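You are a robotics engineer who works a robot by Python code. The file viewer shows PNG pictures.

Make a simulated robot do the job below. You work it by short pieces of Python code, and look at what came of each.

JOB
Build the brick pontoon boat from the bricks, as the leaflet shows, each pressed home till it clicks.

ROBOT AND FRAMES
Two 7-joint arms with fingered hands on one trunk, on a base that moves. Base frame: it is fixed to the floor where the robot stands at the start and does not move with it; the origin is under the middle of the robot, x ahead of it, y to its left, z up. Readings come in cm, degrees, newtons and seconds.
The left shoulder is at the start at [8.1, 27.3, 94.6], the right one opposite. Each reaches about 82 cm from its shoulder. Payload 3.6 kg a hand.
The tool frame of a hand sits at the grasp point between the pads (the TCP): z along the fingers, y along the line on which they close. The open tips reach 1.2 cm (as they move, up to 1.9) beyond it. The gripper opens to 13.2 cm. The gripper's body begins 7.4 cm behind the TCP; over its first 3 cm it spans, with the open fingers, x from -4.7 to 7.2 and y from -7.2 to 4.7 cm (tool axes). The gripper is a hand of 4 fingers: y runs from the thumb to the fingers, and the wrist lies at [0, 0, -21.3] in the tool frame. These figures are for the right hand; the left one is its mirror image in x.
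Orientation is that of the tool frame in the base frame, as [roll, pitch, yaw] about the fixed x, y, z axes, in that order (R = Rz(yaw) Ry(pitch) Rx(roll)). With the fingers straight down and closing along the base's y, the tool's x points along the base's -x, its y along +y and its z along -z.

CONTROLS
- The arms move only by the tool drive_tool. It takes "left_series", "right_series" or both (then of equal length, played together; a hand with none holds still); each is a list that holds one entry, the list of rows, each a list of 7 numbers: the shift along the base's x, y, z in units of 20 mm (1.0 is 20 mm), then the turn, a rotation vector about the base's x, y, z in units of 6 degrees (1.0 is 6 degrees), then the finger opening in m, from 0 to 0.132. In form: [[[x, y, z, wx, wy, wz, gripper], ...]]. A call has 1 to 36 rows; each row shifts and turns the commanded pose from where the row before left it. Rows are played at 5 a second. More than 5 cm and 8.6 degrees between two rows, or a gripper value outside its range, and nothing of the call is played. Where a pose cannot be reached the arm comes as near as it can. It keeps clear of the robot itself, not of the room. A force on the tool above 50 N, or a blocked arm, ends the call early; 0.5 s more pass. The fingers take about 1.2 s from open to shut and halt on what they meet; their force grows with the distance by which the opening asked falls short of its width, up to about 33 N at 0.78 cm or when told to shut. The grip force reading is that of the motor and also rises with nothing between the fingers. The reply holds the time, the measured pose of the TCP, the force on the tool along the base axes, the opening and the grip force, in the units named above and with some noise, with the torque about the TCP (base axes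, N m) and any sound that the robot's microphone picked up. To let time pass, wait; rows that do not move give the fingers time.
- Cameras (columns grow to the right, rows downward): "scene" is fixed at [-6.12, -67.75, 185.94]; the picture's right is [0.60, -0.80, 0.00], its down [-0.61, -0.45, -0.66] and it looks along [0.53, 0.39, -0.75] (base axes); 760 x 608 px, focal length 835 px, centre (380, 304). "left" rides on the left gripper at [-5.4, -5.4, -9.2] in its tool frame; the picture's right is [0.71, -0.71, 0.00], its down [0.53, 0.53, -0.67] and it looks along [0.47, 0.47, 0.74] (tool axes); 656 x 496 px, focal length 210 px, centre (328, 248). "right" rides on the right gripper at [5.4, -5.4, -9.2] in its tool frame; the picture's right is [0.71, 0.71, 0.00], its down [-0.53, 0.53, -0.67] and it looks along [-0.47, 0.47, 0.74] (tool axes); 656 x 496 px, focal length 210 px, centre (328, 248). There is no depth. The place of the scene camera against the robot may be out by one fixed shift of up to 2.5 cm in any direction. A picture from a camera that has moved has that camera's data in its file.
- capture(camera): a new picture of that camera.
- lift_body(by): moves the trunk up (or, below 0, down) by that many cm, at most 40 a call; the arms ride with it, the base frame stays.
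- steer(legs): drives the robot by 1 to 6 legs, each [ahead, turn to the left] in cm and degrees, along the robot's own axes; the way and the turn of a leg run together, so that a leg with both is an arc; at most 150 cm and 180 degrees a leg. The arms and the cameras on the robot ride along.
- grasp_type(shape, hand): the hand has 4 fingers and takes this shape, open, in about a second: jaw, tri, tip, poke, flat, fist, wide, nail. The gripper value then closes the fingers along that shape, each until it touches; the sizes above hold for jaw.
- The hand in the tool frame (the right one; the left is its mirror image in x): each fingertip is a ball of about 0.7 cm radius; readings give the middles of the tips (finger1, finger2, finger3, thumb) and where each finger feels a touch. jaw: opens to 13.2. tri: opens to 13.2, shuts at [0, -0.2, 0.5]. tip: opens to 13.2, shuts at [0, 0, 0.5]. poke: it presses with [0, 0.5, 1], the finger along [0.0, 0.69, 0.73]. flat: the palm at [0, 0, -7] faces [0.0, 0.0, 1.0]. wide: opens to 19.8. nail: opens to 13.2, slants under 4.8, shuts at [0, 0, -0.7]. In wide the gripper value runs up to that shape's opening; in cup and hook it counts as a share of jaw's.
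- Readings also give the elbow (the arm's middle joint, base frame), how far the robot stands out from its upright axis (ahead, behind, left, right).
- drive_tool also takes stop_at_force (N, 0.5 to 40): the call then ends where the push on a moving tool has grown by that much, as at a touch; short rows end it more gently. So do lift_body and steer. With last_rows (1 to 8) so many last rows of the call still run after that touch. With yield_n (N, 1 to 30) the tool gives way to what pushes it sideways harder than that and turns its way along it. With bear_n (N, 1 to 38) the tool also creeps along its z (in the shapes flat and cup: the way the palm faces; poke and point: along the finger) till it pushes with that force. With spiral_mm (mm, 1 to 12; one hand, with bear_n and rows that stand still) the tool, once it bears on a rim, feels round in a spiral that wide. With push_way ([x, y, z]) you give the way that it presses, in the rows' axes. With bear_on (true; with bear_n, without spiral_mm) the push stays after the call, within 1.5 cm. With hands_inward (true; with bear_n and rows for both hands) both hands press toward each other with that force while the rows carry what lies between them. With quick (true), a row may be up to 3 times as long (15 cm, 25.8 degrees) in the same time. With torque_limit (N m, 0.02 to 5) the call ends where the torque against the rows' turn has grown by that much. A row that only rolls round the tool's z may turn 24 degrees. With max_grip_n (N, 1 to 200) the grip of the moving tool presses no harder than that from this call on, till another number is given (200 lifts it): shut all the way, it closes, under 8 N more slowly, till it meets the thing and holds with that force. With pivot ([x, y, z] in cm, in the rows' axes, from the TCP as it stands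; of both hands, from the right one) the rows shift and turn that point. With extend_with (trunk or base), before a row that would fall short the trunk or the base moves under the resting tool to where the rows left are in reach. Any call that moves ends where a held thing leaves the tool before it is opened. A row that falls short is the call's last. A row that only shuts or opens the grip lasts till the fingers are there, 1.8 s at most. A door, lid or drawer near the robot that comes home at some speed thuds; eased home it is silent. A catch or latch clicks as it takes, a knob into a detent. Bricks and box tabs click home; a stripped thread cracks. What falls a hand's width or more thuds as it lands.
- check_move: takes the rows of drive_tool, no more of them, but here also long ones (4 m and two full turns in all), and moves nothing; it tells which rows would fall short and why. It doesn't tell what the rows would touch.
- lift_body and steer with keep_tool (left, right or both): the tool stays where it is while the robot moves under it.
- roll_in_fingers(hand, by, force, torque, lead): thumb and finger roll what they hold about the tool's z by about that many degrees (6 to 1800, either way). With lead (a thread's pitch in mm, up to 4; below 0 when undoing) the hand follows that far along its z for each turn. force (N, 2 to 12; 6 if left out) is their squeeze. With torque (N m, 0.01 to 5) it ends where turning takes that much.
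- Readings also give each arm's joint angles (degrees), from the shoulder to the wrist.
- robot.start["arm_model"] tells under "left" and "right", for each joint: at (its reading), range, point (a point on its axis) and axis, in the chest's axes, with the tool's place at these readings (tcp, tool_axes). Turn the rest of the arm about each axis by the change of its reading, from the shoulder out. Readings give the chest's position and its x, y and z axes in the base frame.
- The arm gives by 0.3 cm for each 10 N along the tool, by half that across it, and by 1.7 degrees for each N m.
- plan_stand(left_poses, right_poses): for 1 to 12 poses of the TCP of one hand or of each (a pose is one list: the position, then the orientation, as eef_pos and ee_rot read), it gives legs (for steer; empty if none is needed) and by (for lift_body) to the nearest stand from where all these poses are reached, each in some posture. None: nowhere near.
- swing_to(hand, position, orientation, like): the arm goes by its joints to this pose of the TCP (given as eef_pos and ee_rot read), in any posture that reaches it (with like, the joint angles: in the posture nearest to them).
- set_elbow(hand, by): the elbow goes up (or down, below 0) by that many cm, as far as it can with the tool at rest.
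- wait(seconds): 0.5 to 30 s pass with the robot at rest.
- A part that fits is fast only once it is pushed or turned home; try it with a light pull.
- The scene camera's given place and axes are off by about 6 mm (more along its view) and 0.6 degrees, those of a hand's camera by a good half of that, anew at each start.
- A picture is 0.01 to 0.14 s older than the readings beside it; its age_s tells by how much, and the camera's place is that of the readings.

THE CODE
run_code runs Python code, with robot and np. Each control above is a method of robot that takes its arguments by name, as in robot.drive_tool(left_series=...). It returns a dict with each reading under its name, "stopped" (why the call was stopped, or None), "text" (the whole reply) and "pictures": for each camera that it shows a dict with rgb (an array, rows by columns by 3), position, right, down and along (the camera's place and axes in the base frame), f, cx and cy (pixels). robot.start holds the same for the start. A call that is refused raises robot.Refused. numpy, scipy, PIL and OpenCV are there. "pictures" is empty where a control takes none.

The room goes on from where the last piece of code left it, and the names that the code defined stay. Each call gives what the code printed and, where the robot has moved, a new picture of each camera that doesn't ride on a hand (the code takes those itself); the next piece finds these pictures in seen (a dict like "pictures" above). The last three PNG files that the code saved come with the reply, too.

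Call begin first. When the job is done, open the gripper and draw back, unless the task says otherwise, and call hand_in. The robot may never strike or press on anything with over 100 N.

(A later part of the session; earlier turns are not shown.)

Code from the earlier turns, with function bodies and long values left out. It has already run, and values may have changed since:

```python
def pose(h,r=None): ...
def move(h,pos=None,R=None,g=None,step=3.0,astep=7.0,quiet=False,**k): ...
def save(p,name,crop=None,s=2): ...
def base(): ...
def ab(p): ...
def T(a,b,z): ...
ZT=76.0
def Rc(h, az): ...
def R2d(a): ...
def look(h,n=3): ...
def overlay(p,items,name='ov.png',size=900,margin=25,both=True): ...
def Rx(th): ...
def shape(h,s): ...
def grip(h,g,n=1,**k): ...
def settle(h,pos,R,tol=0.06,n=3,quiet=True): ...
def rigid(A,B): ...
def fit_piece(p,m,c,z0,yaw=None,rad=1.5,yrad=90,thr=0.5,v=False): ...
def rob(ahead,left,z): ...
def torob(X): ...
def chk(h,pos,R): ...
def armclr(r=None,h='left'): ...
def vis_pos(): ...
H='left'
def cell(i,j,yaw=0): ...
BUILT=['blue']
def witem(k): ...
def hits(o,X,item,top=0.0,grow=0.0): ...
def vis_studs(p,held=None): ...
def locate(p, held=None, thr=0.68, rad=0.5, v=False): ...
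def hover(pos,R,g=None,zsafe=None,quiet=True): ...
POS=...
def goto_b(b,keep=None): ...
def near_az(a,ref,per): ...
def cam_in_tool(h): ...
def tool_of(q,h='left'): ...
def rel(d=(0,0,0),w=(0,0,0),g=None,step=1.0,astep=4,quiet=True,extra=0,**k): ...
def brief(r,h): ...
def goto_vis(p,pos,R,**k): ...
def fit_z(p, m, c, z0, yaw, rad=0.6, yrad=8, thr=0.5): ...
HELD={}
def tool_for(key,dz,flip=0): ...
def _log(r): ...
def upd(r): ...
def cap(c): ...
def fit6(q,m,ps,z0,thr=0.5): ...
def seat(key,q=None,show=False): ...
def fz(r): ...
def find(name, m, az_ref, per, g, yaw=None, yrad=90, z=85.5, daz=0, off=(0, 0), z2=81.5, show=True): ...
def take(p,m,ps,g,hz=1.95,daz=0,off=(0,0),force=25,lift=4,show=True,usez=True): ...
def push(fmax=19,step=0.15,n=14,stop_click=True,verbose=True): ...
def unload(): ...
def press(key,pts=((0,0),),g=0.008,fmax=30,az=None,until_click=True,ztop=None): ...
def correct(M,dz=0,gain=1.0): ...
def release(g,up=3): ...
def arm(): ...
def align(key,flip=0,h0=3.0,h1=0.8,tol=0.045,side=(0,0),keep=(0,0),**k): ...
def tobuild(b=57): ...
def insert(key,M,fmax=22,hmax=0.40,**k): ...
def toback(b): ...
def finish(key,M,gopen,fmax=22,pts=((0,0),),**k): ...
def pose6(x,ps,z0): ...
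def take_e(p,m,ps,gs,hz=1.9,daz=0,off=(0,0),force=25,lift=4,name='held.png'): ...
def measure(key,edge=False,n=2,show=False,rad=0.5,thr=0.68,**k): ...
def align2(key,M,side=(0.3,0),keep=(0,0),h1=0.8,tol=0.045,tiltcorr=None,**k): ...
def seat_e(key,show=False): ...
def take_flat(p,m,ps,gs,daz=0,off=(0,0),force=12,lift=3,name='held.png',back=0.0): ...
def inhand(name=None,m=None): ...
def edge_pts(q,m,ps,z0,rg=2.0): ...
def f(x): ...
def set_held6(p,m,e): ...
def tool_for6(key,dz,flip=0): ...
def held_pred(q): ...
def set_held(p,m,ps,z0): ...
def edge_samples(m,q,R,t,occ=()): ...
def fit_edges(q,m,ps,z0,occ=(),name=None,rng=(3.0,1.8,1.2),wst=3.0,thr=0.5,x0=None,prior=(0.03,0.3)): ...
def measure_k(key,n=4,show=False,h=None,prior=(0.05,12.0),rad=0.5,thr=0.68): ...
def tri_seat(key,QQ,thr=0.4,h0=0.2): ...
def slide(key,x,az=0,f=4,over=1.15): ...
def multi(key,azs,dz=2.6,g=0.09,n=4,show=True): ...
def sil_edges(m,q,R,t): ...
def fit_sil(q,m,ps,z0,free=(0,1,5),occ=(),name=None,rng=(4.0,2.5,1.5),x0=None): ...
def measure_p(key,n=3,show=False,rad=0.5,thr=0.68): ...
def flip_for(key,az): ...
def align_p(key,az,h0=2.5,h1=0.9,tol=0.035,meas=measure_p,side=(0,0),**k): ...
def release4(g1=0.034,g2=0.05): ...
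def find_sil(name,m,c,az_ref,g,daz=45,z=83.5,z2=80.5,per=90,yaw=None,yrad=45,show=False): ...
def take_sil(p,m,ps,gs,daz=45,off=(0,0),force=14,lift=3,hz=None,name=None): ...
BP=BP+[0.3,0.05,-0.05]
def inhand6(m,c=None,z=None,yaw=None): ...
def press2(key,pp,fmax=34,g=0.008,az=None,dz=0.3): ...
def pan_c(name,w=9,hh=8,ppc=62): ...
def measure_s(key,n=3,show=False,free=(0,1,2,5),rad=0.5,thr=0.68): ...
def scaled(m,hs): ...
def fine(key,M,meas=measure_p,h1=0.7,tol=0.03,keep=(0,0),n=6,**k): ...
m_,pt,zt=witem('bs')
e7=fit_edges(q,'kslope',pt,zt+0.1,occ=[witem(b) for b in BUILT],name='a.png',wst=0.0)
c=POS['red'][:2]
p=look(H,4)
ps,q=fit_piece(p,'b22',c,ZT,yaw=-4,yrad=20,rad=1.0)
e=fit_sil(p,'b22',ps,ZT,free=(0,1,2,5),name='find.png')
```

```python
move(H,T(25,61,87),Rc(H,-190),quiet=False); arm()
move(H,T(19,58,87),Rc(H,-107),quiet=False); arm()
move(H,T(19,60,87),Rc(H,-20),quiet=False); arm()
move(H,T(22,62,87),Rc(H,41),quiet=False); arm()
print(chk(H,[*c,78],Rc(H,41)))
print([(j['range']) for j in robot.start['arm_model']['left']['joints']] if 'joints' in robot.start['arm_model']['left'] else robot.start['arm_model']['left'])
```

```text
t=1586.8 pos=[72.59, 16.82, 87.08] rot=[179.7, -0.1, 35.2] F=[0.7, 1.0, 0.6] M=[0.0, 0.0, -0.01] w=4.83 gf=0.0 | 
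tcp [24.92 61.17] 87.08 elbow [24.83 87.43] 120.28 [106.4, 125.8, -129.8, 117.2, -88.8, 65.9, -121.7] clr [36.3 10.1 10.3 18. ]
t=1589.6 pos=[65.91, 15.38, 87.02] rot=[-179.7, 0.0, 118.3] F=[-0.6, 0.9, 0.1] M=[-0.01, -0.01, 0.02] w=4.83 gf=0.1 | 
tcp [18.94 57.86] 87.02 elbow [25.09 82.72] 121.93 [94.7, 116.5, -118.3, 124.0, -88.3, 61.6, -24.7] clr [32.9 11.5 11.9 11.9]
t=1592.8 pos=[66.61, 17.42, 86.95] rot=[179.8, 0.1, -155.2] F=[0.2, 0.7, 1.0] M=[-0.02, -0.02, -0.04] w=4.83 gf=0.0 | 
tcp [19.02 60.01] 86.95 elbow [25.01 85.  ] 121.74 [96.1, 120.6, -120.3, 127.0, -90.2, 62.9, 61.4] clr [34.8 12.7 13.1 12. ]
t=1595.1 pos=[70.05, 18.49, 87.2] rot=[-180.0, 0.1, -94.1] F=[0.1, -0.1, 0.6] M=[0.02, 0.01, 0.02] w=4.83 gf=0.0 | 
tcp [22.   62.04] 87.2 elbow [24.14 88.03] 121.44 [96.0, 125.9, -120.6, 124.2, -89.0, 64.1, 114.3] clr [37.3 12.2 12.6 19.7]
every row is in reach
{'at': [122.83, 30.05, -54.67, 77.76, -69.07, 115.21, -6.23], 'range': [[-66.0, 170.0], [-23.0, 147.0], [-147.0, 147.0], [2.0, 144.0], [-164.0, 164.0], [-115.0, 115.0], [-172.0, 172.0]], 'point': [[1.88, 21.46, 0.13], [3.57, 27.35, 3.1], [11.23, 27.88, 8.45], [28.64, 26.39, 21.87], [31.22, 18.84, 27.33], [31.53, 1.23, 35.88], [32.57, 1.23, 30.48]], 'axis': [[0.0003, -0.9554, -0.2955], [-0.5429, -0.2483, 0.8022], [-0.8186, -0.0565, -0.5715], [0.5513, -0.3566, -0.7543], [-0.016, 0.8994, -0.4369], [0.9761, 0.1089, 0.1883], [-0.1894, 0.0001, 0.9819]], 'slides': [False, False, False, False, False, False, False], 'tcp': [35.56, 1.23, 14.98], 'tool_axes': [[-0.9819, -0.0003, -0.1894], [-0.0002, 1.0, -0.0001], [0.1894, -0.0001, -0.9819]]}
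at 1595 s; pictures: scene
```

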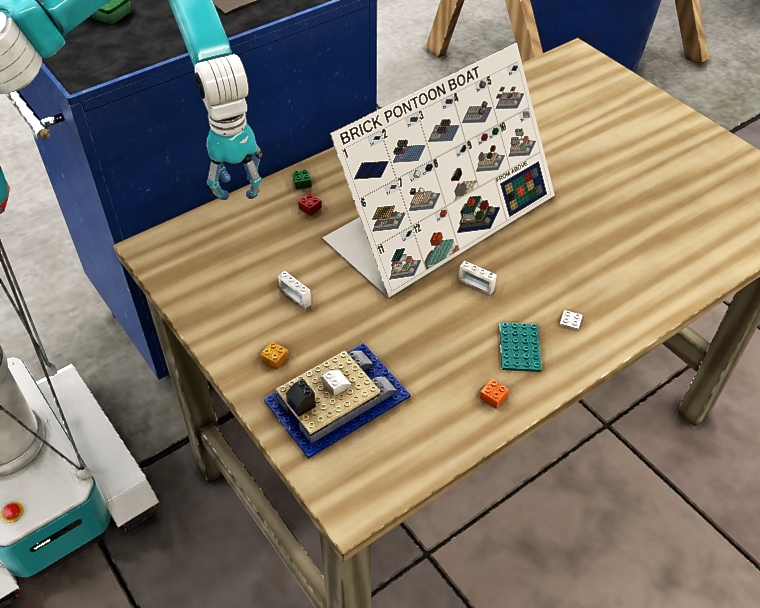

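```python
move(H,T(30,61,86),Rc(H,41),quiet=False); arm()
r=hover([*ps[:2],82],Rc(H,ps[2]+45),zsafe=84,quiet=False); arm()
assert armclr().min()>3
p=look(H,4); ps,q=fit_piece(p,'b22',ps[:2],ZT,yaw=ps[2],yrad=8,rad=0.6); print(ps,q); e=fit_sil(p,'b22',ps,ZT,free=(0,1,2,5),name='find.png'); print(e)
def take4(p,ps,hz=2.0,force=20,lift=3,m='b22'):
    r=goto_vis(p,[*ps[:2],ZT+hz],Rc(H,ps[2]+45),step=0.6,stop_at_force=3,quiet=False); r=upd(robot.wait(seconds=0.5)); arm()
    p0=look(H,3); print('down',fit_z(p0,m,ps[:2],ZT,ps[2],rad=0.5),tool_of(p0)[0])
    for g in [0.034,0.024]: r=grip(H,g,max_grip_n=force,quiet=True); r=upd(robot.wait(seconds=0.5))
    tips=np.array(r['left_fingertips']); print(tips.tolist(),r.get('left_touch'),r['left_finger_force'],r['left_grip_width'],'mid',(tips[0,0]+tips[2,0])/2,(tips[1,1]+tips[3,1])/2)
    r=rel([0,0,lift],step=0.6); r=upd(robot.wait(seconds=0.5))
    p=look(H,4); t,Rt=tool_of(p); a=fit_z(p,m,t[:2],t[2]-hz+0.1,ps[2],rad=0.5,yrad=5); print('studs',a,'off',Rt.inv().apply(np.r_[a[0][:2],a[1]]-t))
    e=fit_sil(p,m,a[0],a[1],free=(0,1,2,5),name='held.png'); print('sil',e,'off',Rt.inv().apply(np.r_[e[0][:2],e[1]]-t))
    set_held(p,m,a[0],a[1]); return p,a,e
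p,a,e=take4(p,ps)
```

```text
t=1596.2 pos=[77.34, 15.12, 85.8] rot=[-180.0, 0.2, -94.3] F=[-0.5, 0.1, 0.5] M=[0.0, 0.0, -0.03] w=4.83 gf=0.0 | 
tcp [29.96 60.92] 85.8 elbow [25.03 85.69] 121.62 [93.2, 121.2, -122.9, 106.2, -80.1, 59.6, 97.3] clr [35.3  7.5  8.1 18. ]
at [82.05, 12.5, 82.15] want [81.98 12.51 82.  ] [87.9, 111.2, -129.0, 90.9, -68.0, 49.7, 84.9] clr [30.7  5.6  6.6 18.6]
tcp [35.22 59.78] 82.15 elbow [25.44 80.43] 121.48 [87.9, 111.2, -129.0, 90.9, -68.0, 49.7, 84.9] clr [30.7  5.6  6.6 18.6]
[81.95 12.46 -4.02] (0.79, 4, 0.018, 0.987)
(array([82.27, 12.75, -4.21]), np.float64(76.05293045545797), array([0., 0.]), {'n': 107, 'med': 0.36})
t=1600.1 pos=[81.87, 12.4, 78.2] rot=[179.8, -0.3, -93.5] F=[-0.1, 1.0, 0.4] M=[-0.03, -0.03, 0.01] w=4.83 gf=0.1 | 
tcp [35.08 59.64] 78.21 elbow [25.31 77.51] 120.54 [81.9, 105.2, -131.7, 88.1, -61.2, 40.9, 81.6] clr [27.7  6.3  7.3 20.5]
down (array([82.  , 12.54, -4.45]), np.float64(76.13724126979866), (0.7, 4, 0.009, 1.0)) [81.95 12.55 78.26]
[[-1.84, -0.06, 0.39], [-0.03, 2.03, 0.39], [1.99, -0.02, 0.4], [0.09, -1.91, 0.42]] [[-1.48, 0.01, 0.41], [0.08, 1.54, 0.36], [1.51, 0.01, 0.41], [0.07, -1.6, 0.44]] 19.7 3.03 mid 0.07499999999999996 0.05999999999999994
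studs (array([81.94, 12.39, -3.86]), np.float64(79.18718287418984), (0.69, 4, 0.004, 1.0)) off [0.   0.02 2.  ]
sil (array([81.89, 12.36, -3.76]), np.float64(79.1753327890192), array([0., 0.]), {'n': 52, 'med': 0.05}) off [0.04 0.07 2.01]
at 1605 s; pictures: scene, find.png, held.png
```

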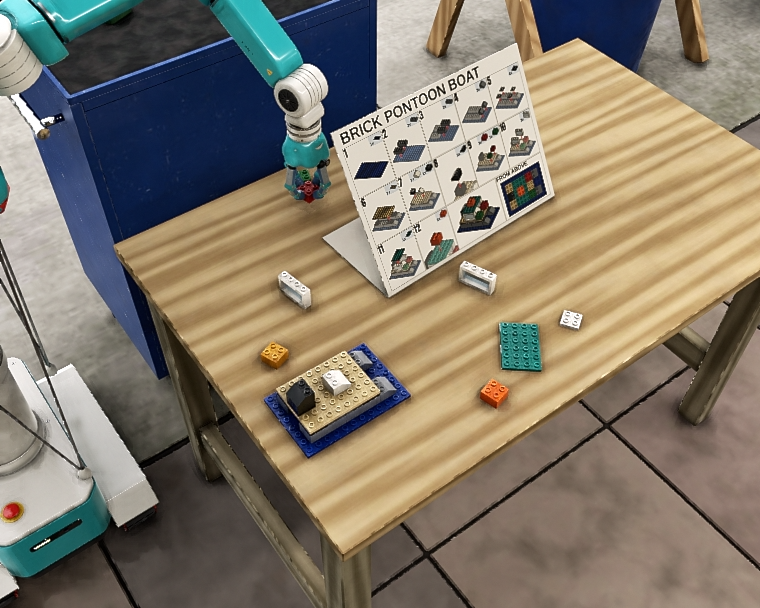

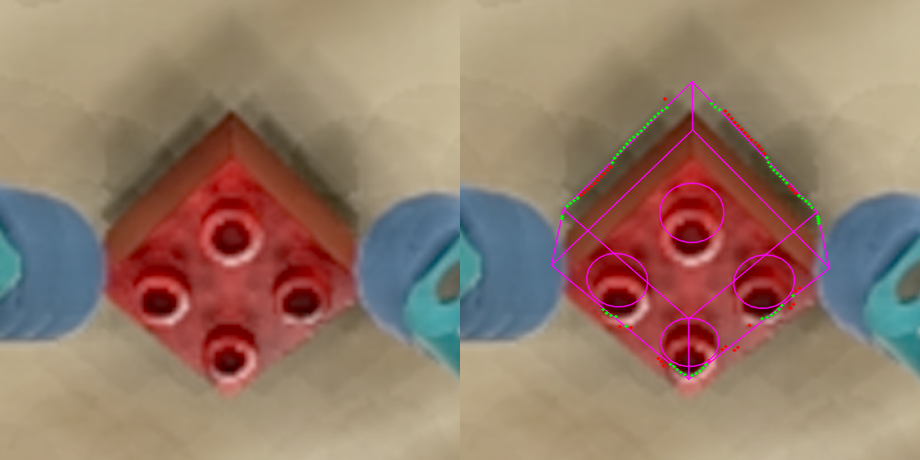

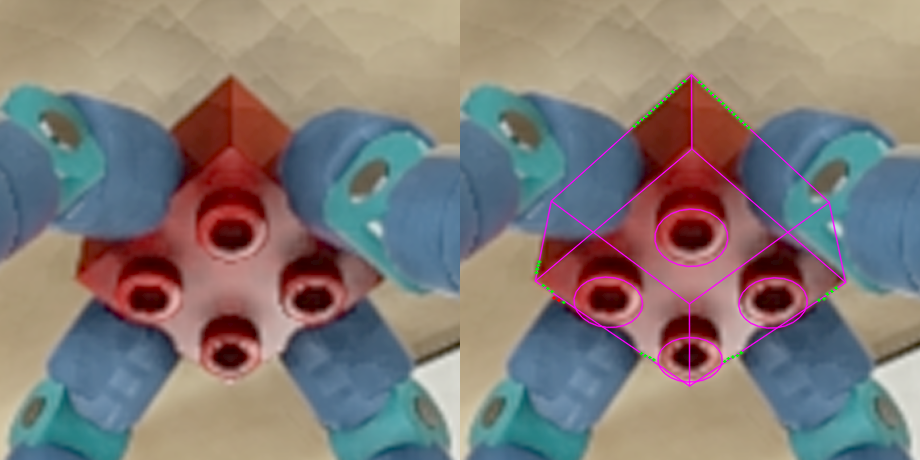

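```python
HELD['off']=np.array([0.03,0.045,2.0])
def outback():
    t=pose(H)[0]; rel([0,0,86-t[2]],step=1.5); move(H,T(21,62,88.5),None,step=2,quiet=True); arm()
    move(H,T(16,ab(base())[1]-31,88.5),Rc(H,-63),step=2,astep=6,quiet=True); arm()
outback(); goto_b(57); arm()
p=look(H,3); q=locate(p,held_pred(p),rad=0.7); print(q['info'],q['bp']-BP,q['dz']); BP[:]=q['bp']
```

```text
tcp [21.1  62.13] 88.48 elbow [23.87 87.91] 122.51 [85.5, 126.3, -109.1, 126.8, -85.8, 63.3, 115.2] clr [37.6 13.2 13.2 19.7]
tcp [16.01 53.92] 88.47 elbow [25.19 78.7 ] 122.13 [82.5, 108.9, -100.0, 122.5, -84.3, 64.9, 25.1] clr [29.6 12.6 12.6  8.9]
base None [-32.32  57.19] -106.1 tcp [16.38 26.13] [82.6, 109.0, -100.0, 122.6, -84.4, 64.7, 25.3] [12.8 12.3 15.3 20.7]
tcp [16.38 26.13] 88.59 elbow [25.59 50.74] 121.92 [82.6, 109.0, -100.0, 122.6, -84.4, 64.7, 25.3] clr [12.8 12.3 15.3 20.7]
(45, 45, 0.13) [-0.01 -0.34  0.47] 0.040666966511153646
at 1615 s; pictures: scene
```

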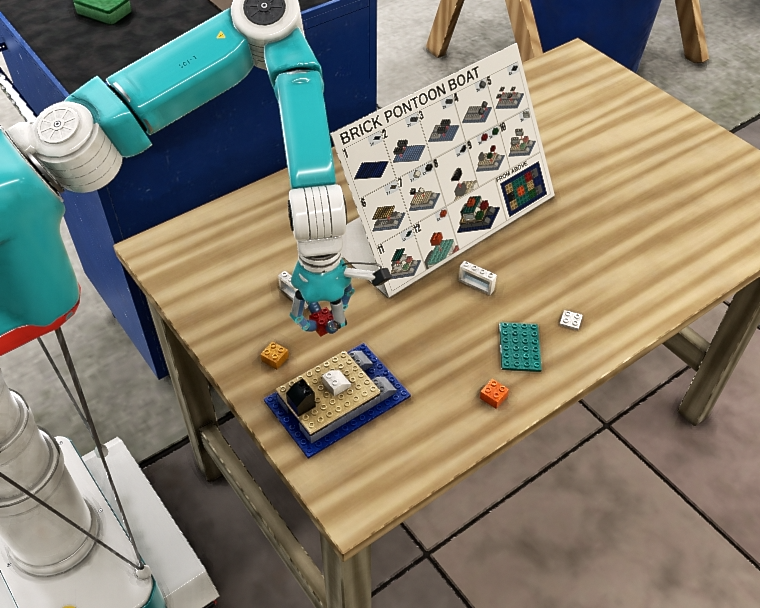

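```python
def over(key,az,h0=3.0,meas=measure_p,side=(0,0),**k):
    tp,Rt=tool_for(key,h0,flip_for(key,az)); sw=R2d(BP[2])@np.array(side,float)
    r=hover(tp+[*sw,0],Rt,quiet=False); M=meas(key,**k)
    assert np.linalg.norm(M['e']-side)<0.55 and abs(M['ey'])<5 and M['q']['info'][0]>=6
    return M
M=over('red',-135); M=fine('red',M)
r=rel([0,0,-0.8],step=0.05,stop_at_force=2.5,quiet=False); M=measure_p('red',show=True); print(r.get('left_touch'))
if M['h']<0.4:
    r,c,d=push(16,step=0.12); M=measure_p('red',show=True); print(c)
```

```text
at [54.51, -17.16, 84.79] want [ 54.45 -17.27  84.84] [80.0, 101.9, -103.0, 114.7, -85.3, 59.3, -65.2] clr [11.9 11.7 14.7 26.9]
red: pred err [-0.029, 0.204] yaw 0.09 above 2.95 hand tilt [0.02 0.08] | studs [-0.03  0.18] 0.3 (0.8, 4, 0.009, 0.999) loc (31, 33, 0.15) shift [ 0.07  0.02 -0.05]
red: pred err [0.012, -0.124] yaw 0.11 above 0.71 hand tilt [-0.17 -0.07] | studs [ 0.02 -0.14] 0.2 (0.79, 4, 0.01, 0.996) loc (26, 28, 0.21) shift [ 0.02  0.02 -0.02]
red: pred err [-0.008, -0.04] yaw 0.12 above 0.74 hand tilt [-0.17 -0.03] | studs [-0.01 -0.06] 0.2 (0.79, 4, 0.01, 0.996) loc (27, 28, 0.19) shift [ 0.09  0.08 -0.19]
red: pred err [-0.022, 0.038] yaw 0.11 above 0.77 hand tilt [-0.11 -0.  ] | studs [-0.01  0.02] 0.2 (0.8, 4, 0.013, 0.994) loc (27, 28, 0.18) shift [ 0.08  0.06 -0.03]
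red: pred err [-0.024, 0.035] yaw 0.10 above 0.77 hand tilt [-0.1   0.01] | studs [-0.01  0.02] 0.2 (0.8, 4, 0.012, 0.994) loc (26, 28, 0.21) shift [ 0.08  0.06 -0.04]
red: pred err [-0.023, -0.03] yaw 0.10 above 0.78 hand tilt [-0.12 -0.03] | studs [-0.01 -0.04] 0.1 (0.79, 4, 0.015, 0.992) loc (26, 28, 0.2) shift [ 0.1  -0.02 -0.12]
red: pred err [-0.019, -0.023] yaw 0.11 above 0.78 hand tilt [-0.1  -0.01] | studs [-0.01 -0.04] 0.1 (0.79, 4, 0.014, 0.992) loc (27, 28, 0.2) shift [ 0.1  -0.02 -0.12]
t=1632.6 pos=[54.54, -17.39, 82.2] rot=[-179.8, -0.1, 73.2] F=[0.3, 0.3, 2.6] M=[0.0, 0.0, -0.02] w=3.05 gf=19.6 | stopped in row 11 (left hand): the force on the tool changed by as much as was asked; 
red: pred err [0.061, -0.052] yaw 0.14 above 0.42 hand tilt [-0.16 -0.01] | studs [ 0.09 -0.06] 0.0 (0.8, 4, 0.014, 0.994) loc (25, 28, 0.22) shift [ 0.01  0.01 -0.02]
[[-1.53, -0.08, 0.42], [-0.04, 1.62, 0.39], [1.69, -0.03, 0.3], [-0.01, -1.56, 0.39]]
at 1633 s; pictures: scene, ov.png
```

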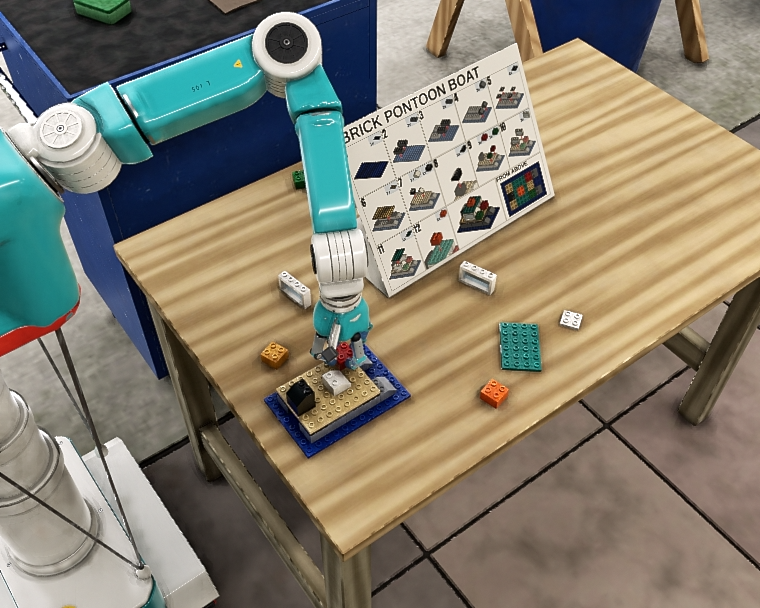

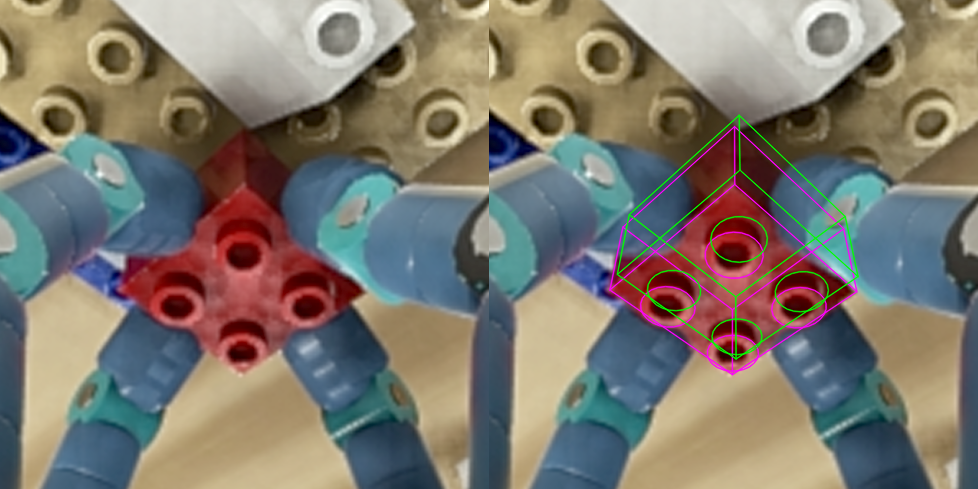

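```python
def settle_in(key,M,meas=measure_p,tol=0.035,n=4,**k):
    for i in range(n):
        if np.linalg.norm(M['e'])<tol or M['h']<0.3: break
        r=rel([*(M['d']*0.9),0],extra=3); M=meas(key,**k); print('   F',r['left_mean force'])
    return M
M=settle_in('red',M)
r,c,d=push(8,step=0.12); M=measure_p('red')
if not c and M['h']<0.36:
    r,c,d=push(18,step=0.12); M=measure_p('red',show=True); print(c)
```

```text
red: pred err [-0.049, 0.011] yaw 0.16 above 0.38 hand tilt [-0.07  0.02] | studs [-0.03 -0.01] 0.2 (0.8, 4, 0.009, 0.996) loc (27, 28, 0.21) shift [ 0.07  0.03 -0.05]
   F [0.39, -0.04, 0.94]
red: pred err [-0.037, 0.012] yaw 0.14 above 0.35 hand tilt [-0.23 -0.08] | studs [-0.02 -0.  ] 0.0 (0.8, 4, 0.012, 0.995) loc (24, 27, 0.19) shift [ 0.07  0.03 -0.04]
   F [0.26, 0.35, 0.72]
red: pred err [-0.036, 0.018] yaw 0.16 above 0.36 hand tilt [-0.15 -0.05] | studs [-0.02  0.  ] 0.1 (0.8, 4, 0.012, 0.995) loc (26, 28, 0.2) shift [ 0.14  0.02 -0.11]
   F [-1.12, 0.05, 1.6]
red: pred err [-0.034, 0.019] yaw 0.14 above 0.35 hand tilt [-0.12 -0.04] | studs [-0.02  0.01] 0.1 (0.8, 4, 0.01, 0.995) loc (25, 28, 0.2) shift [ 0.17  0.02 -0.09]
   F [-1.19, -0.22, 1.63]
push [(3.8, 82.19), (5.6, 82.16), (8.0, 82.06)] [-1.08, 0.54, 8.04] [0.01, 0.01, 0.0]
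red: pred err [-0.034, 0.008] yaw 0.14 above 0.26 hand tilt [-0.32 -0.21] | studs [0.01 0.03] -0.2 (0.8, 4, 0.008, 1.003) loc (26, 27, 0.23) shift [ 0.26 -0.   -0.09]
   SOUND: heard: click
push [(9.9, 82.02), (10.4, 82.02), (10.0, 81.76), (11.1, 81.73)] [-0.41, 1.35, 11.09] [0.02, 0.01, -0.02]
red: pred err [-0.038, 0.001] yaw 0.13 above -0.05 hand tilt [-0.2  -0.25] | studs [0.01 0.03] -0.0 (0.79, 4, 0.011, 1.004) loc (22, 27, 0.18) shift [ 0.14 -0.01 -0.14]
True
at 1646 s; pictures: scene, ov.png
```

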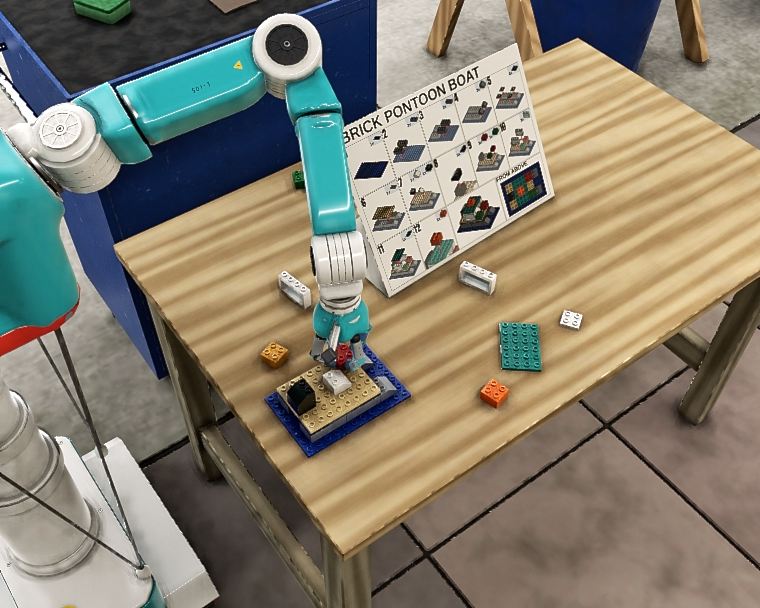

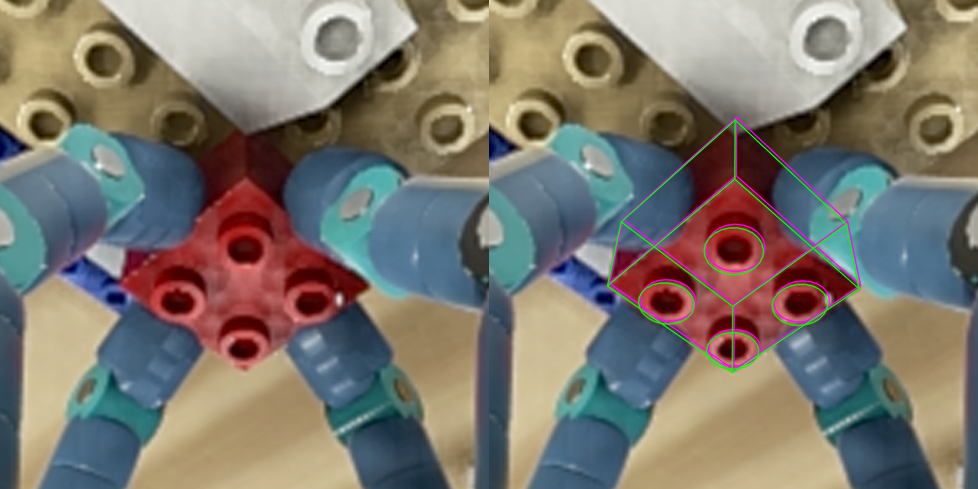

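```python
release4(0.04,0.048); q=seat('red'); BUILT.append('red')
rel([0,0,3]); toback(87)
move(H,T(22,63,87),Rc(H,-30),g=0.048,quiet=True); arm()
move(H,T(30,66,86),Rc(H,7.7),quiet=True); arm()
c=POS['green'][:2]; print(chk(H,[*c,78],Rc(H,7.7)))
r=hover([*c,82.5],Rc(H,7.7),zsafe=85,quiet=False); arm()
p=look(H,4); ps,q=fit_piece(p,'b22',c,ZT,yaw=-37.3,yrad=15,rad=1.0); print(ps,q); overlay(p,[('b22',ps,ZT)],margin=45,name='find.png',size=700)
```

```text
seat red: 6dof d=[-0.034, 0.014, -0.011] rot=[0.27, 0.52, 0.48] n=4 e=0.04 | level: d=[-0.007, 0.009] dz=-0.024 | at z0: d=[-0.018, -0.003] yaw 0.30 | loc (26, 27, 0.17) shift [ 0.21 -0.04 -0.2 ]
tcp [14.14 25.15] 87.97 elbow [25.59 49.12] 121.63 [79.3, 105.3, -95.8, 123.7, -86.0, 64.9, -13.6] clr [12.3 12.5 17.5 27. ]
base None [-33.04  87.17] -106.3 tcp [13.76 55.28] [79.3, 105.4, -95.8, 123.8, -86.0, 64.9, -13.7] [29.8 15.1 15.3 16.3]
tcp [13.76 55.28] 87.92 elbow [24.97 79.29] 121.48 [79.3, 105.4, -95.8, 123.8, -86.0, 64.9, -13.7] clr [29.8 15.1 15.3 16.3]
tcp [21.96 63.01] 86.99 elbow [24.3  87.34] 122.94 [73.0, 121.7, -100.2, 123.3, -83.8, 58.3, 43.8] clr [37.5 13.  13.4 12.5]
tcp [30.05 66.13] 85.98 elbow [23.73 89.03] 124.28 [67.9, 124.4, -103.5, 110.5, -75.4, 53.5, 61.4] clr [39.4 12.7 13.3 19.7]
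every row is in reach
at [86.53, 18.23, 82.53] want [86.63 18.32 82.5 ] [64.5, 116.0, -110.3, 90.2, -61.4, 48.1, 41.4] clr [35.1 12.2 13.2 21.1]
tcp [37.85 66.57] 82.53 elbow [25.14 85.06] 122.2 [64.5, 116.0, -110.3, 90.2, -61.4, 48.1, 41.4] clr [35.1 12.2 13.2 21.1]
[ 86.59  18.33 -37.48] (0.84, 4, 0.014, 1.006)
at 1665 s; pictures: scene, find.png
```

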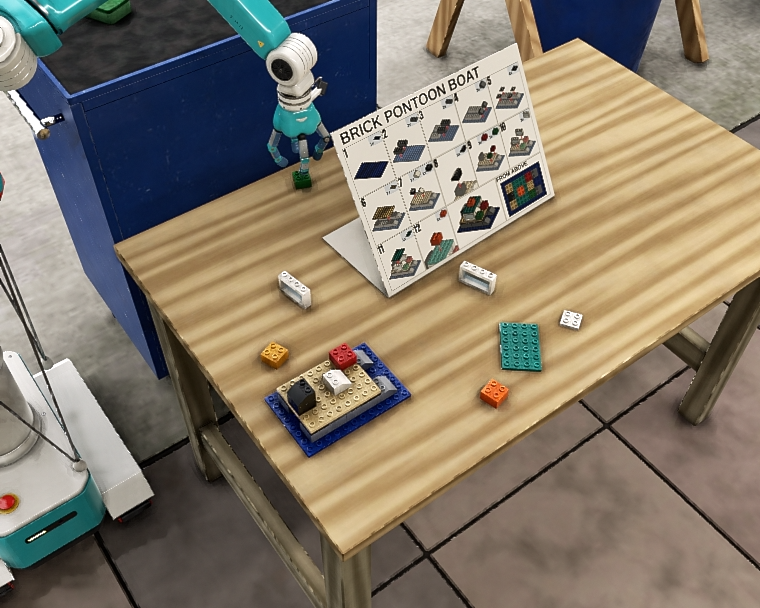

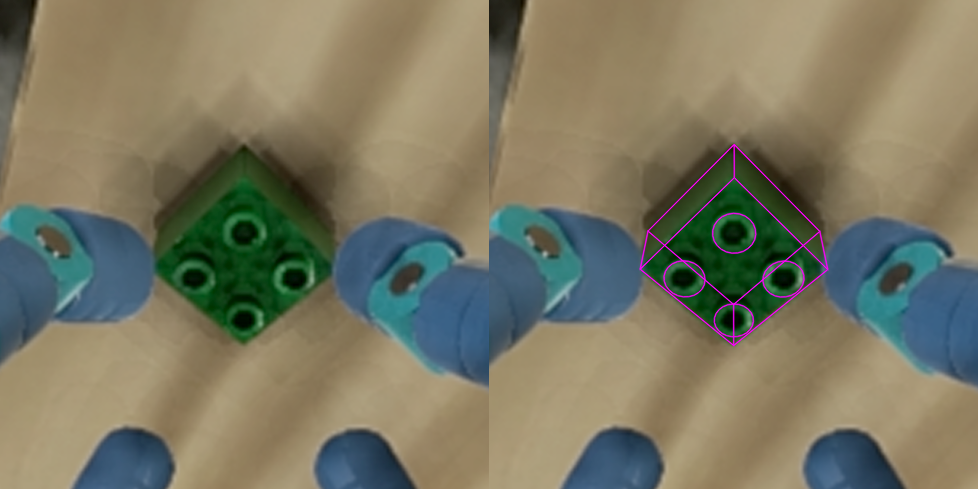

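```python
p,a,e=take4(p,ps,hz=2.05)
o1=HELD['off'].copy(); t,Rt=tool_of(p); o2=Rt.inv().apply(np.r_[e[0][:2],e[1]]-t)
if np.linalg.norm(o1-o2)<0.15: HELD['off']=o1*0.7+o2*0.3
outback(); goto_b(57); arm()
p=look(H,3); q=locate(p,held_pred(p),rad=0.7); print(q['info'],q['bp']-BP,q['dz']); BP[:]=q['bp']
M=over('green',-135); M=measure_p('green',show=True)
```

```text
t=1667.0 pos=[86.46, 18.29, 77.91] rot=[-179.9, 0.0, -127.4] F=[0.8, -0.1, -0.2] M=[-0.03, 0.0, -0.03] w=4.83 gf=0.1 | 
tcp [37.76 66.59] 77.91 elbow [25.43 82.5 ] 120.3 [60.2, 109.7, -113.8, 87.1, -56.7, 40.3, 38.9] clr [31.9 12.8 13.8 23.4]
down (array([ 86.55,  18.31, -37.12]), np.float64(76.05768764690389), (0.83, 4, 0.016, 1.0)) [86.53 18.28 78.07]
[[-2.0, 0.03, 0.32], [0.09, 2.01, 0.43], [1.78, -0.06, 0.37], [0.02, -1.85, 0.46]] [[-1.64, 0.0, 0.37], [-0.03, 1.59, 0.38], [1.59, 0.03, 0.45], [-0.04, -1.57, 0.52]] 19.0 2.85 mid -0.10999999999999999 0.07999999999999985
studs (array([ 86.5 ,  18.28, -36.42]), np.float64(79.2817206329727), (0.8, 4, 0.021, 1.0)) off [-0.02  0.01  1.82]
sil (array([ 86.43,  18.31, -36.9 ]), np.float64(79.24243042098242), array([0., 0.]), {'n': 46, 'med': 0.07}) off [0.   0.07 1.86]
tcp [20.94 62.06] 88.31 elbow [24.17 87.11] 123.9 [67.0, 121.0, -91.1, 123.9, -81.2, 60.3, 83.0] clr [37.7 13.1 13.2 15.8]
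tcp [15.87 56.12] 88.63 elbow [24.96 80.88] 122.05 [67.5, 109.0, -83.5, 122.4, -83.2, 65.8, 25.3] clr [31.4 13.6 13.6  9.7]
base None [-32.34  56.93] -106.1 tcp [16.4  25.84] [67.5, 109.2, -83.5, 122.4, -83.3, 65.6, 25.3] [12.8 12.3 15.4 20.9]
tcp [16.4  25.84] 88.63 elbow [25.16 50.83] 121.71 [67.5, 109.2, -83.5, 122.4, -83.3, 65.6, 25.3] clr [12.8 12.3 15.4 20.9]
(43, 43, 0.13) [ 0.19  0.06 -0.13] 0.026995531082562252
at [52.78, -23.12, 84.7] want [ 52.76 -23.3   84.67] [64.5, 92.2, -80.8, 102.1, -84.3, 66.6, -69.0] clr [ 9.6 10.6 18.3 30.8]
green: pred err [-0.166, 0.322] yaw 0.13 above 2.98 hand tilt [-0.18  0.19] | studs [-0.14  0.29] -0.9 (0.78, 4, 0.01, 1.001) loc (32, 32, 0.21) shift [-0.03  0.04  0.04]
green: pred err [-0.165, 0.322] yaw 0.13 above 2.98 hand tilt [-0.18  0.19] | studs [-0.14  0.29] -0.9 (0.78, 4, 0.01, 1.001) loc (32, 32, 0.2) shift [-0.03  0.04  0.04]
at 1685 s; pictures: scene, held.png, ov.png
```

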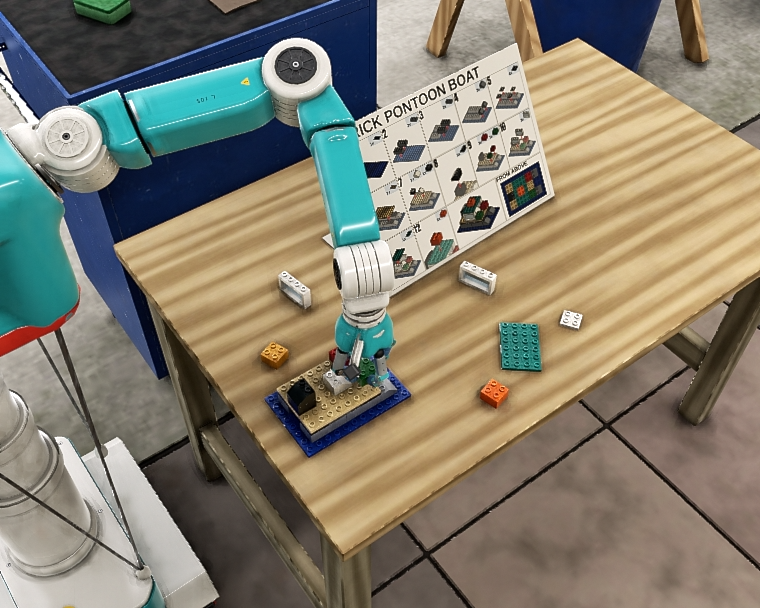

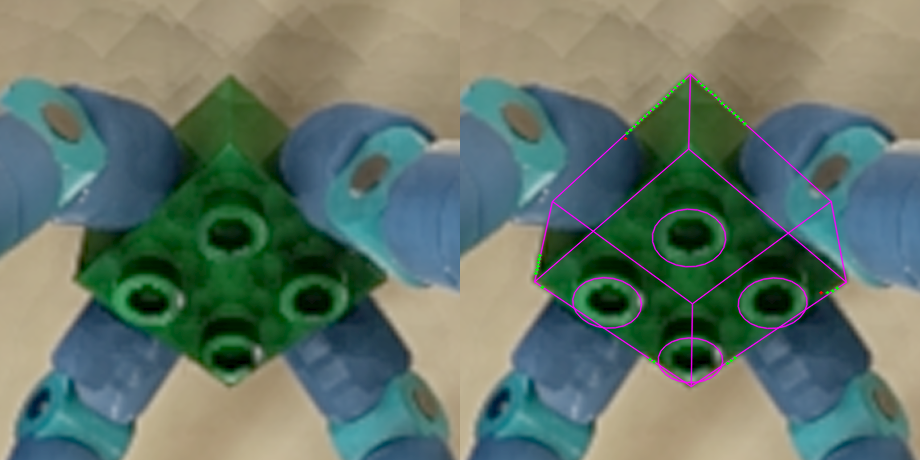

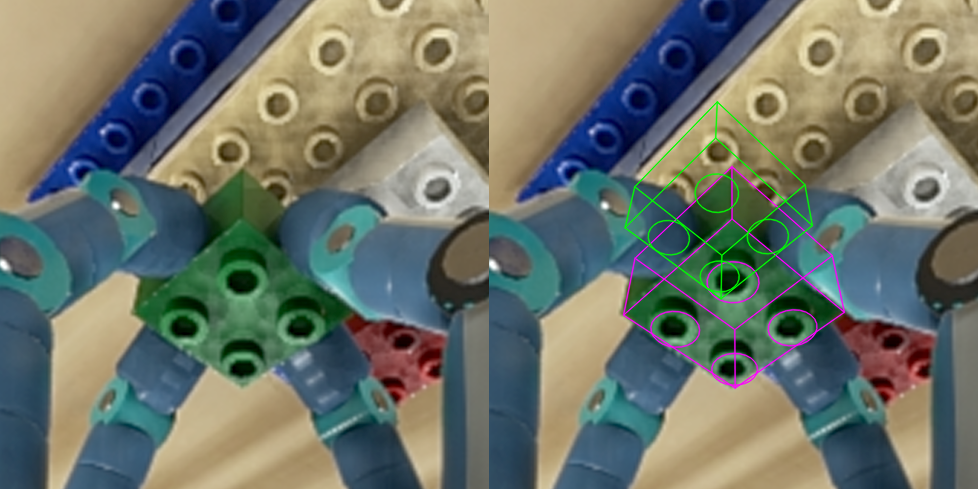

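```python
def seat_in(key,M,meas=measure_p,fmax=18,**k):
    r=rel([0,0,-(M['h']+0.05)],step=0.05,stop_at_force=2.5,quiet=False); M=meas(key,**k)
    M=settle_in(key,M,meas=meas,tol=0.05,n=2,**k)
    r,c,d=push(7,step=0.12); M=meas(key,show=True,**k)
    if not c and M['h']<0.36:
        r,c,d=push(fmax,step=0.12); M=meas(key,show=True,**k)
    print('click',c); return M,c
M=fine('green',M,tol=0.04,n=4)
M,c=seat_in('green',M)
if c: release4(0.04,0.046); q=seat('green',show=True); BUILT.append('green')
```

```text
green: pred err [0.054, -0.074] yaw 0.10 above 0.65 hand tilt [-0.19  0.17] | studs [ 0.09 -0.1 ] -0.9 (0.79, 4, 0.009, 0.996) loc (25, 27, 0.25) shift [-0.07  0.    0.09]
green: pred err [0.045, 0.008] yaw 0.12 above 0.68 hand tilt [-0.13  0.07] | studs [ 0.08 -0.01] -0.8 (0.79, 4, 0.009, 0.997) loc (28, 28, 0.21) shift [-0.04 -0.02  0.05]
green: pred err [-0.037, -0.003] yaw 0.12 above 0.69 hand tilt [-0.14  0.11] | studs [ 0.   -0.03] -0.9 (0.78, 4, 0.009, 0.997) loc (26, 26, 0.26) shift [-0.01 -0.12  0.1 ]
t=1693.0 pos=[52.71, -23.31, 82.14] rot=[-179.9, 0.0, 71.9] F=[-1.1, 1.0, 1.8] M=[0.03, 0.0, -0.04] w=2.84 gf=18.6 | stopped in row 10 (left hand): the force on the tool changed by as much as was asked; 
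green: pred err [-0.017, -0.05] yaw 0.12 above 0.39 hand tilt [-0.16  0.15] | studs [ 0.03 -0.08] -1.1 (0.79, 4, 0.014, 1.004) loc (25, 26, 0.24) shift [-0.06 -0.    0.02]
green: pred err [-0.054, 0.038] yaw 0.21 above 0.37 hand tilt [-0.18  0.1 ] | studs [-0.01  0.02] -0.7 (0.8, 4, 0.009, 1.001) loc (26, 26, 0.27) shift [-0.04 -0.1  -0.01]
   F [-0.13, -0.06, 1.44]
green: pred err [-0.056, 0.039] yaw 0.21 above 0.36 hand tilt [-0.17  0.08] | studs [-0.01  0.02] -0.6 (0.8, 4, 0.01, 1.001) loc (25, 26, 0.28) shift [-0.05 -0.1  -0.01]
   F [-0.21, 0.22, 1.4]
push [(3.0, 81.95), (4.5, 82.07), (5.7, 82.04), (7.5, 81.87)] [-0.21, 1.5, 7.49] [0.04, 0.0, 0.05]
green: pred err [-0.055, 0.017] yaw 0.23 above 0.23 hand tilt [-0.18  0.04] | studs [0.01 0.02] -0.5 (0.78, 4, 0.019, 1.011) loc (25, 26, 0.25) shift [ 0.08 -0.1   0.02]
   SOUND: heard: click
push [(9.5, 81.84), (9.2, 81.73), (9.0, 81.55)] [1.29, 3.06, 9.0] [0.02, 0.0, 0.06]
green: pred err [-0.058, 0.011] yaw 0.22 above -0.07 hand tilt [-0.11 -0.02] | studs [0.02 0.04] -0.5 (0.77, 4, 0.018, 1.01) loc (24, 26, 0.28) shift [-0.   -0.14  0.02]
click True
seat green: 6dof d=[-0.038, 0.009, -0.002] rot=[0.58, 0.55, -0.18] n=4 e=0.07 | level: d=[-0.021, -0.02] dz=0.009 | at z0: d=[-0.018, -0.016] yaw -0.52 | loc (29, 29, 0.21) shift [-0.05 -0.24 -0.09]
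at 1705 s; pictures: scene, ov.png
```

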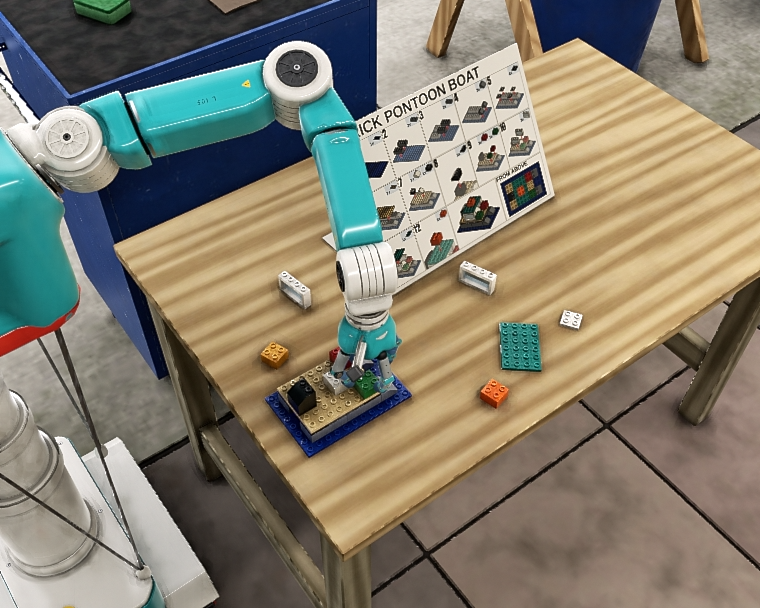

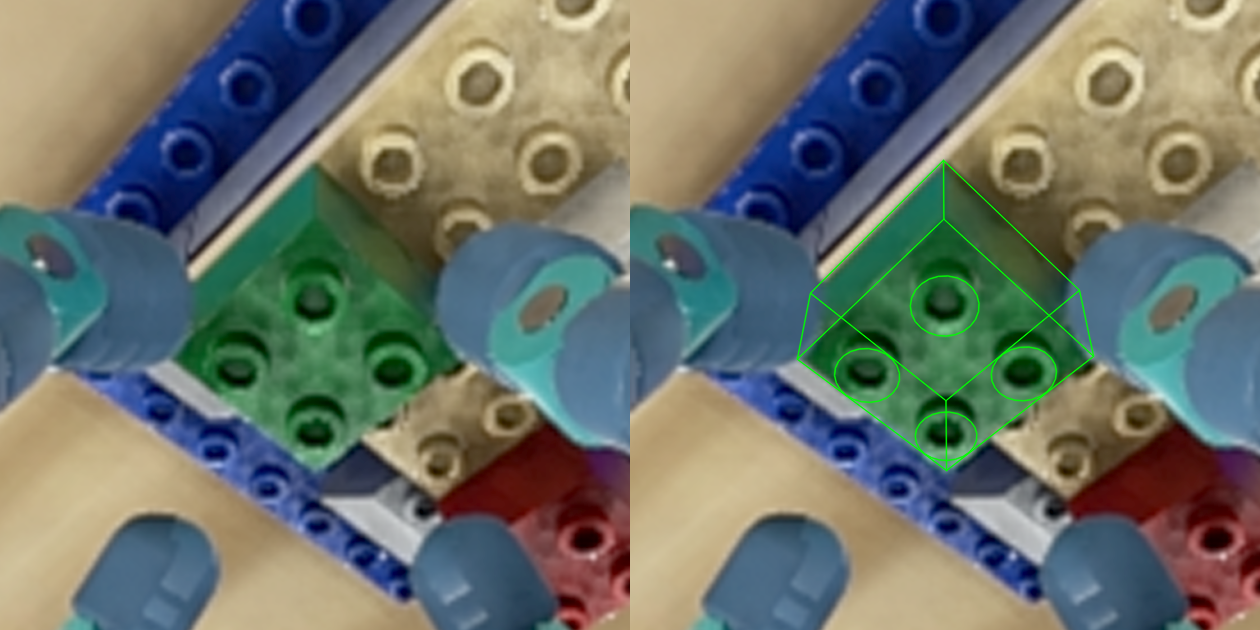

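```python
BP[:]=q['bp']; rel([0,0,4]); 
r=hover(T(14,26,88.5),Rc(H,-107),g=0.085); goto_b(71); arm()
c=POS['win1'][:2]
r=hover([*(c+R2d(173)@[3.0,0]),84.5],Rc(H,173),zsafe=88,quiet=False); arm()
p=look(H,4); ps,q=fit_piece(p,'win',c,ZT,yaw=83,yrad=10,rad=1.0); print(ps,q); overlay(p,[('win',ps,ZT)],margin=25,name='a.png',size=800); save(p,'cur.png')
```

```text
base None [-32.52  71.32] -106.6 tcp [13.89 40.12] [62.1, 107.1, -77.3, 125.3, -85.3, 65.9, -13.8] [18.  11.8 14.1 18.8]
tcp [13.89 40.12] 88.37 elbow [25.58 64.26] 121.29 [62.1, 107.1, -77.3, 125.3, -85.3, 65.9, -13.8] clr [18.  11.8 14.1 18.8]
at [59.99, 0.02, 84.47] want [59.99  0.12 84.5 ] [53.5, 108.0, -78.2, 120.7, -87.1, 58.5, -100.1] clr [18.   8.3 10.2 19.8]
tcp [17.73 41.44] 84.47 elbow [25.53 64.72] 120.85 [53.5, 108.0, -78.2, 120.7, -87.1, 58.5, -100.1] clr [18.   8.3 10.2 19.8]
[62.74 -0.32 82.82] (0.81, 4, 0.012, 1.0)
at 1713 s; pictures: scene, a.png, cur.png
```

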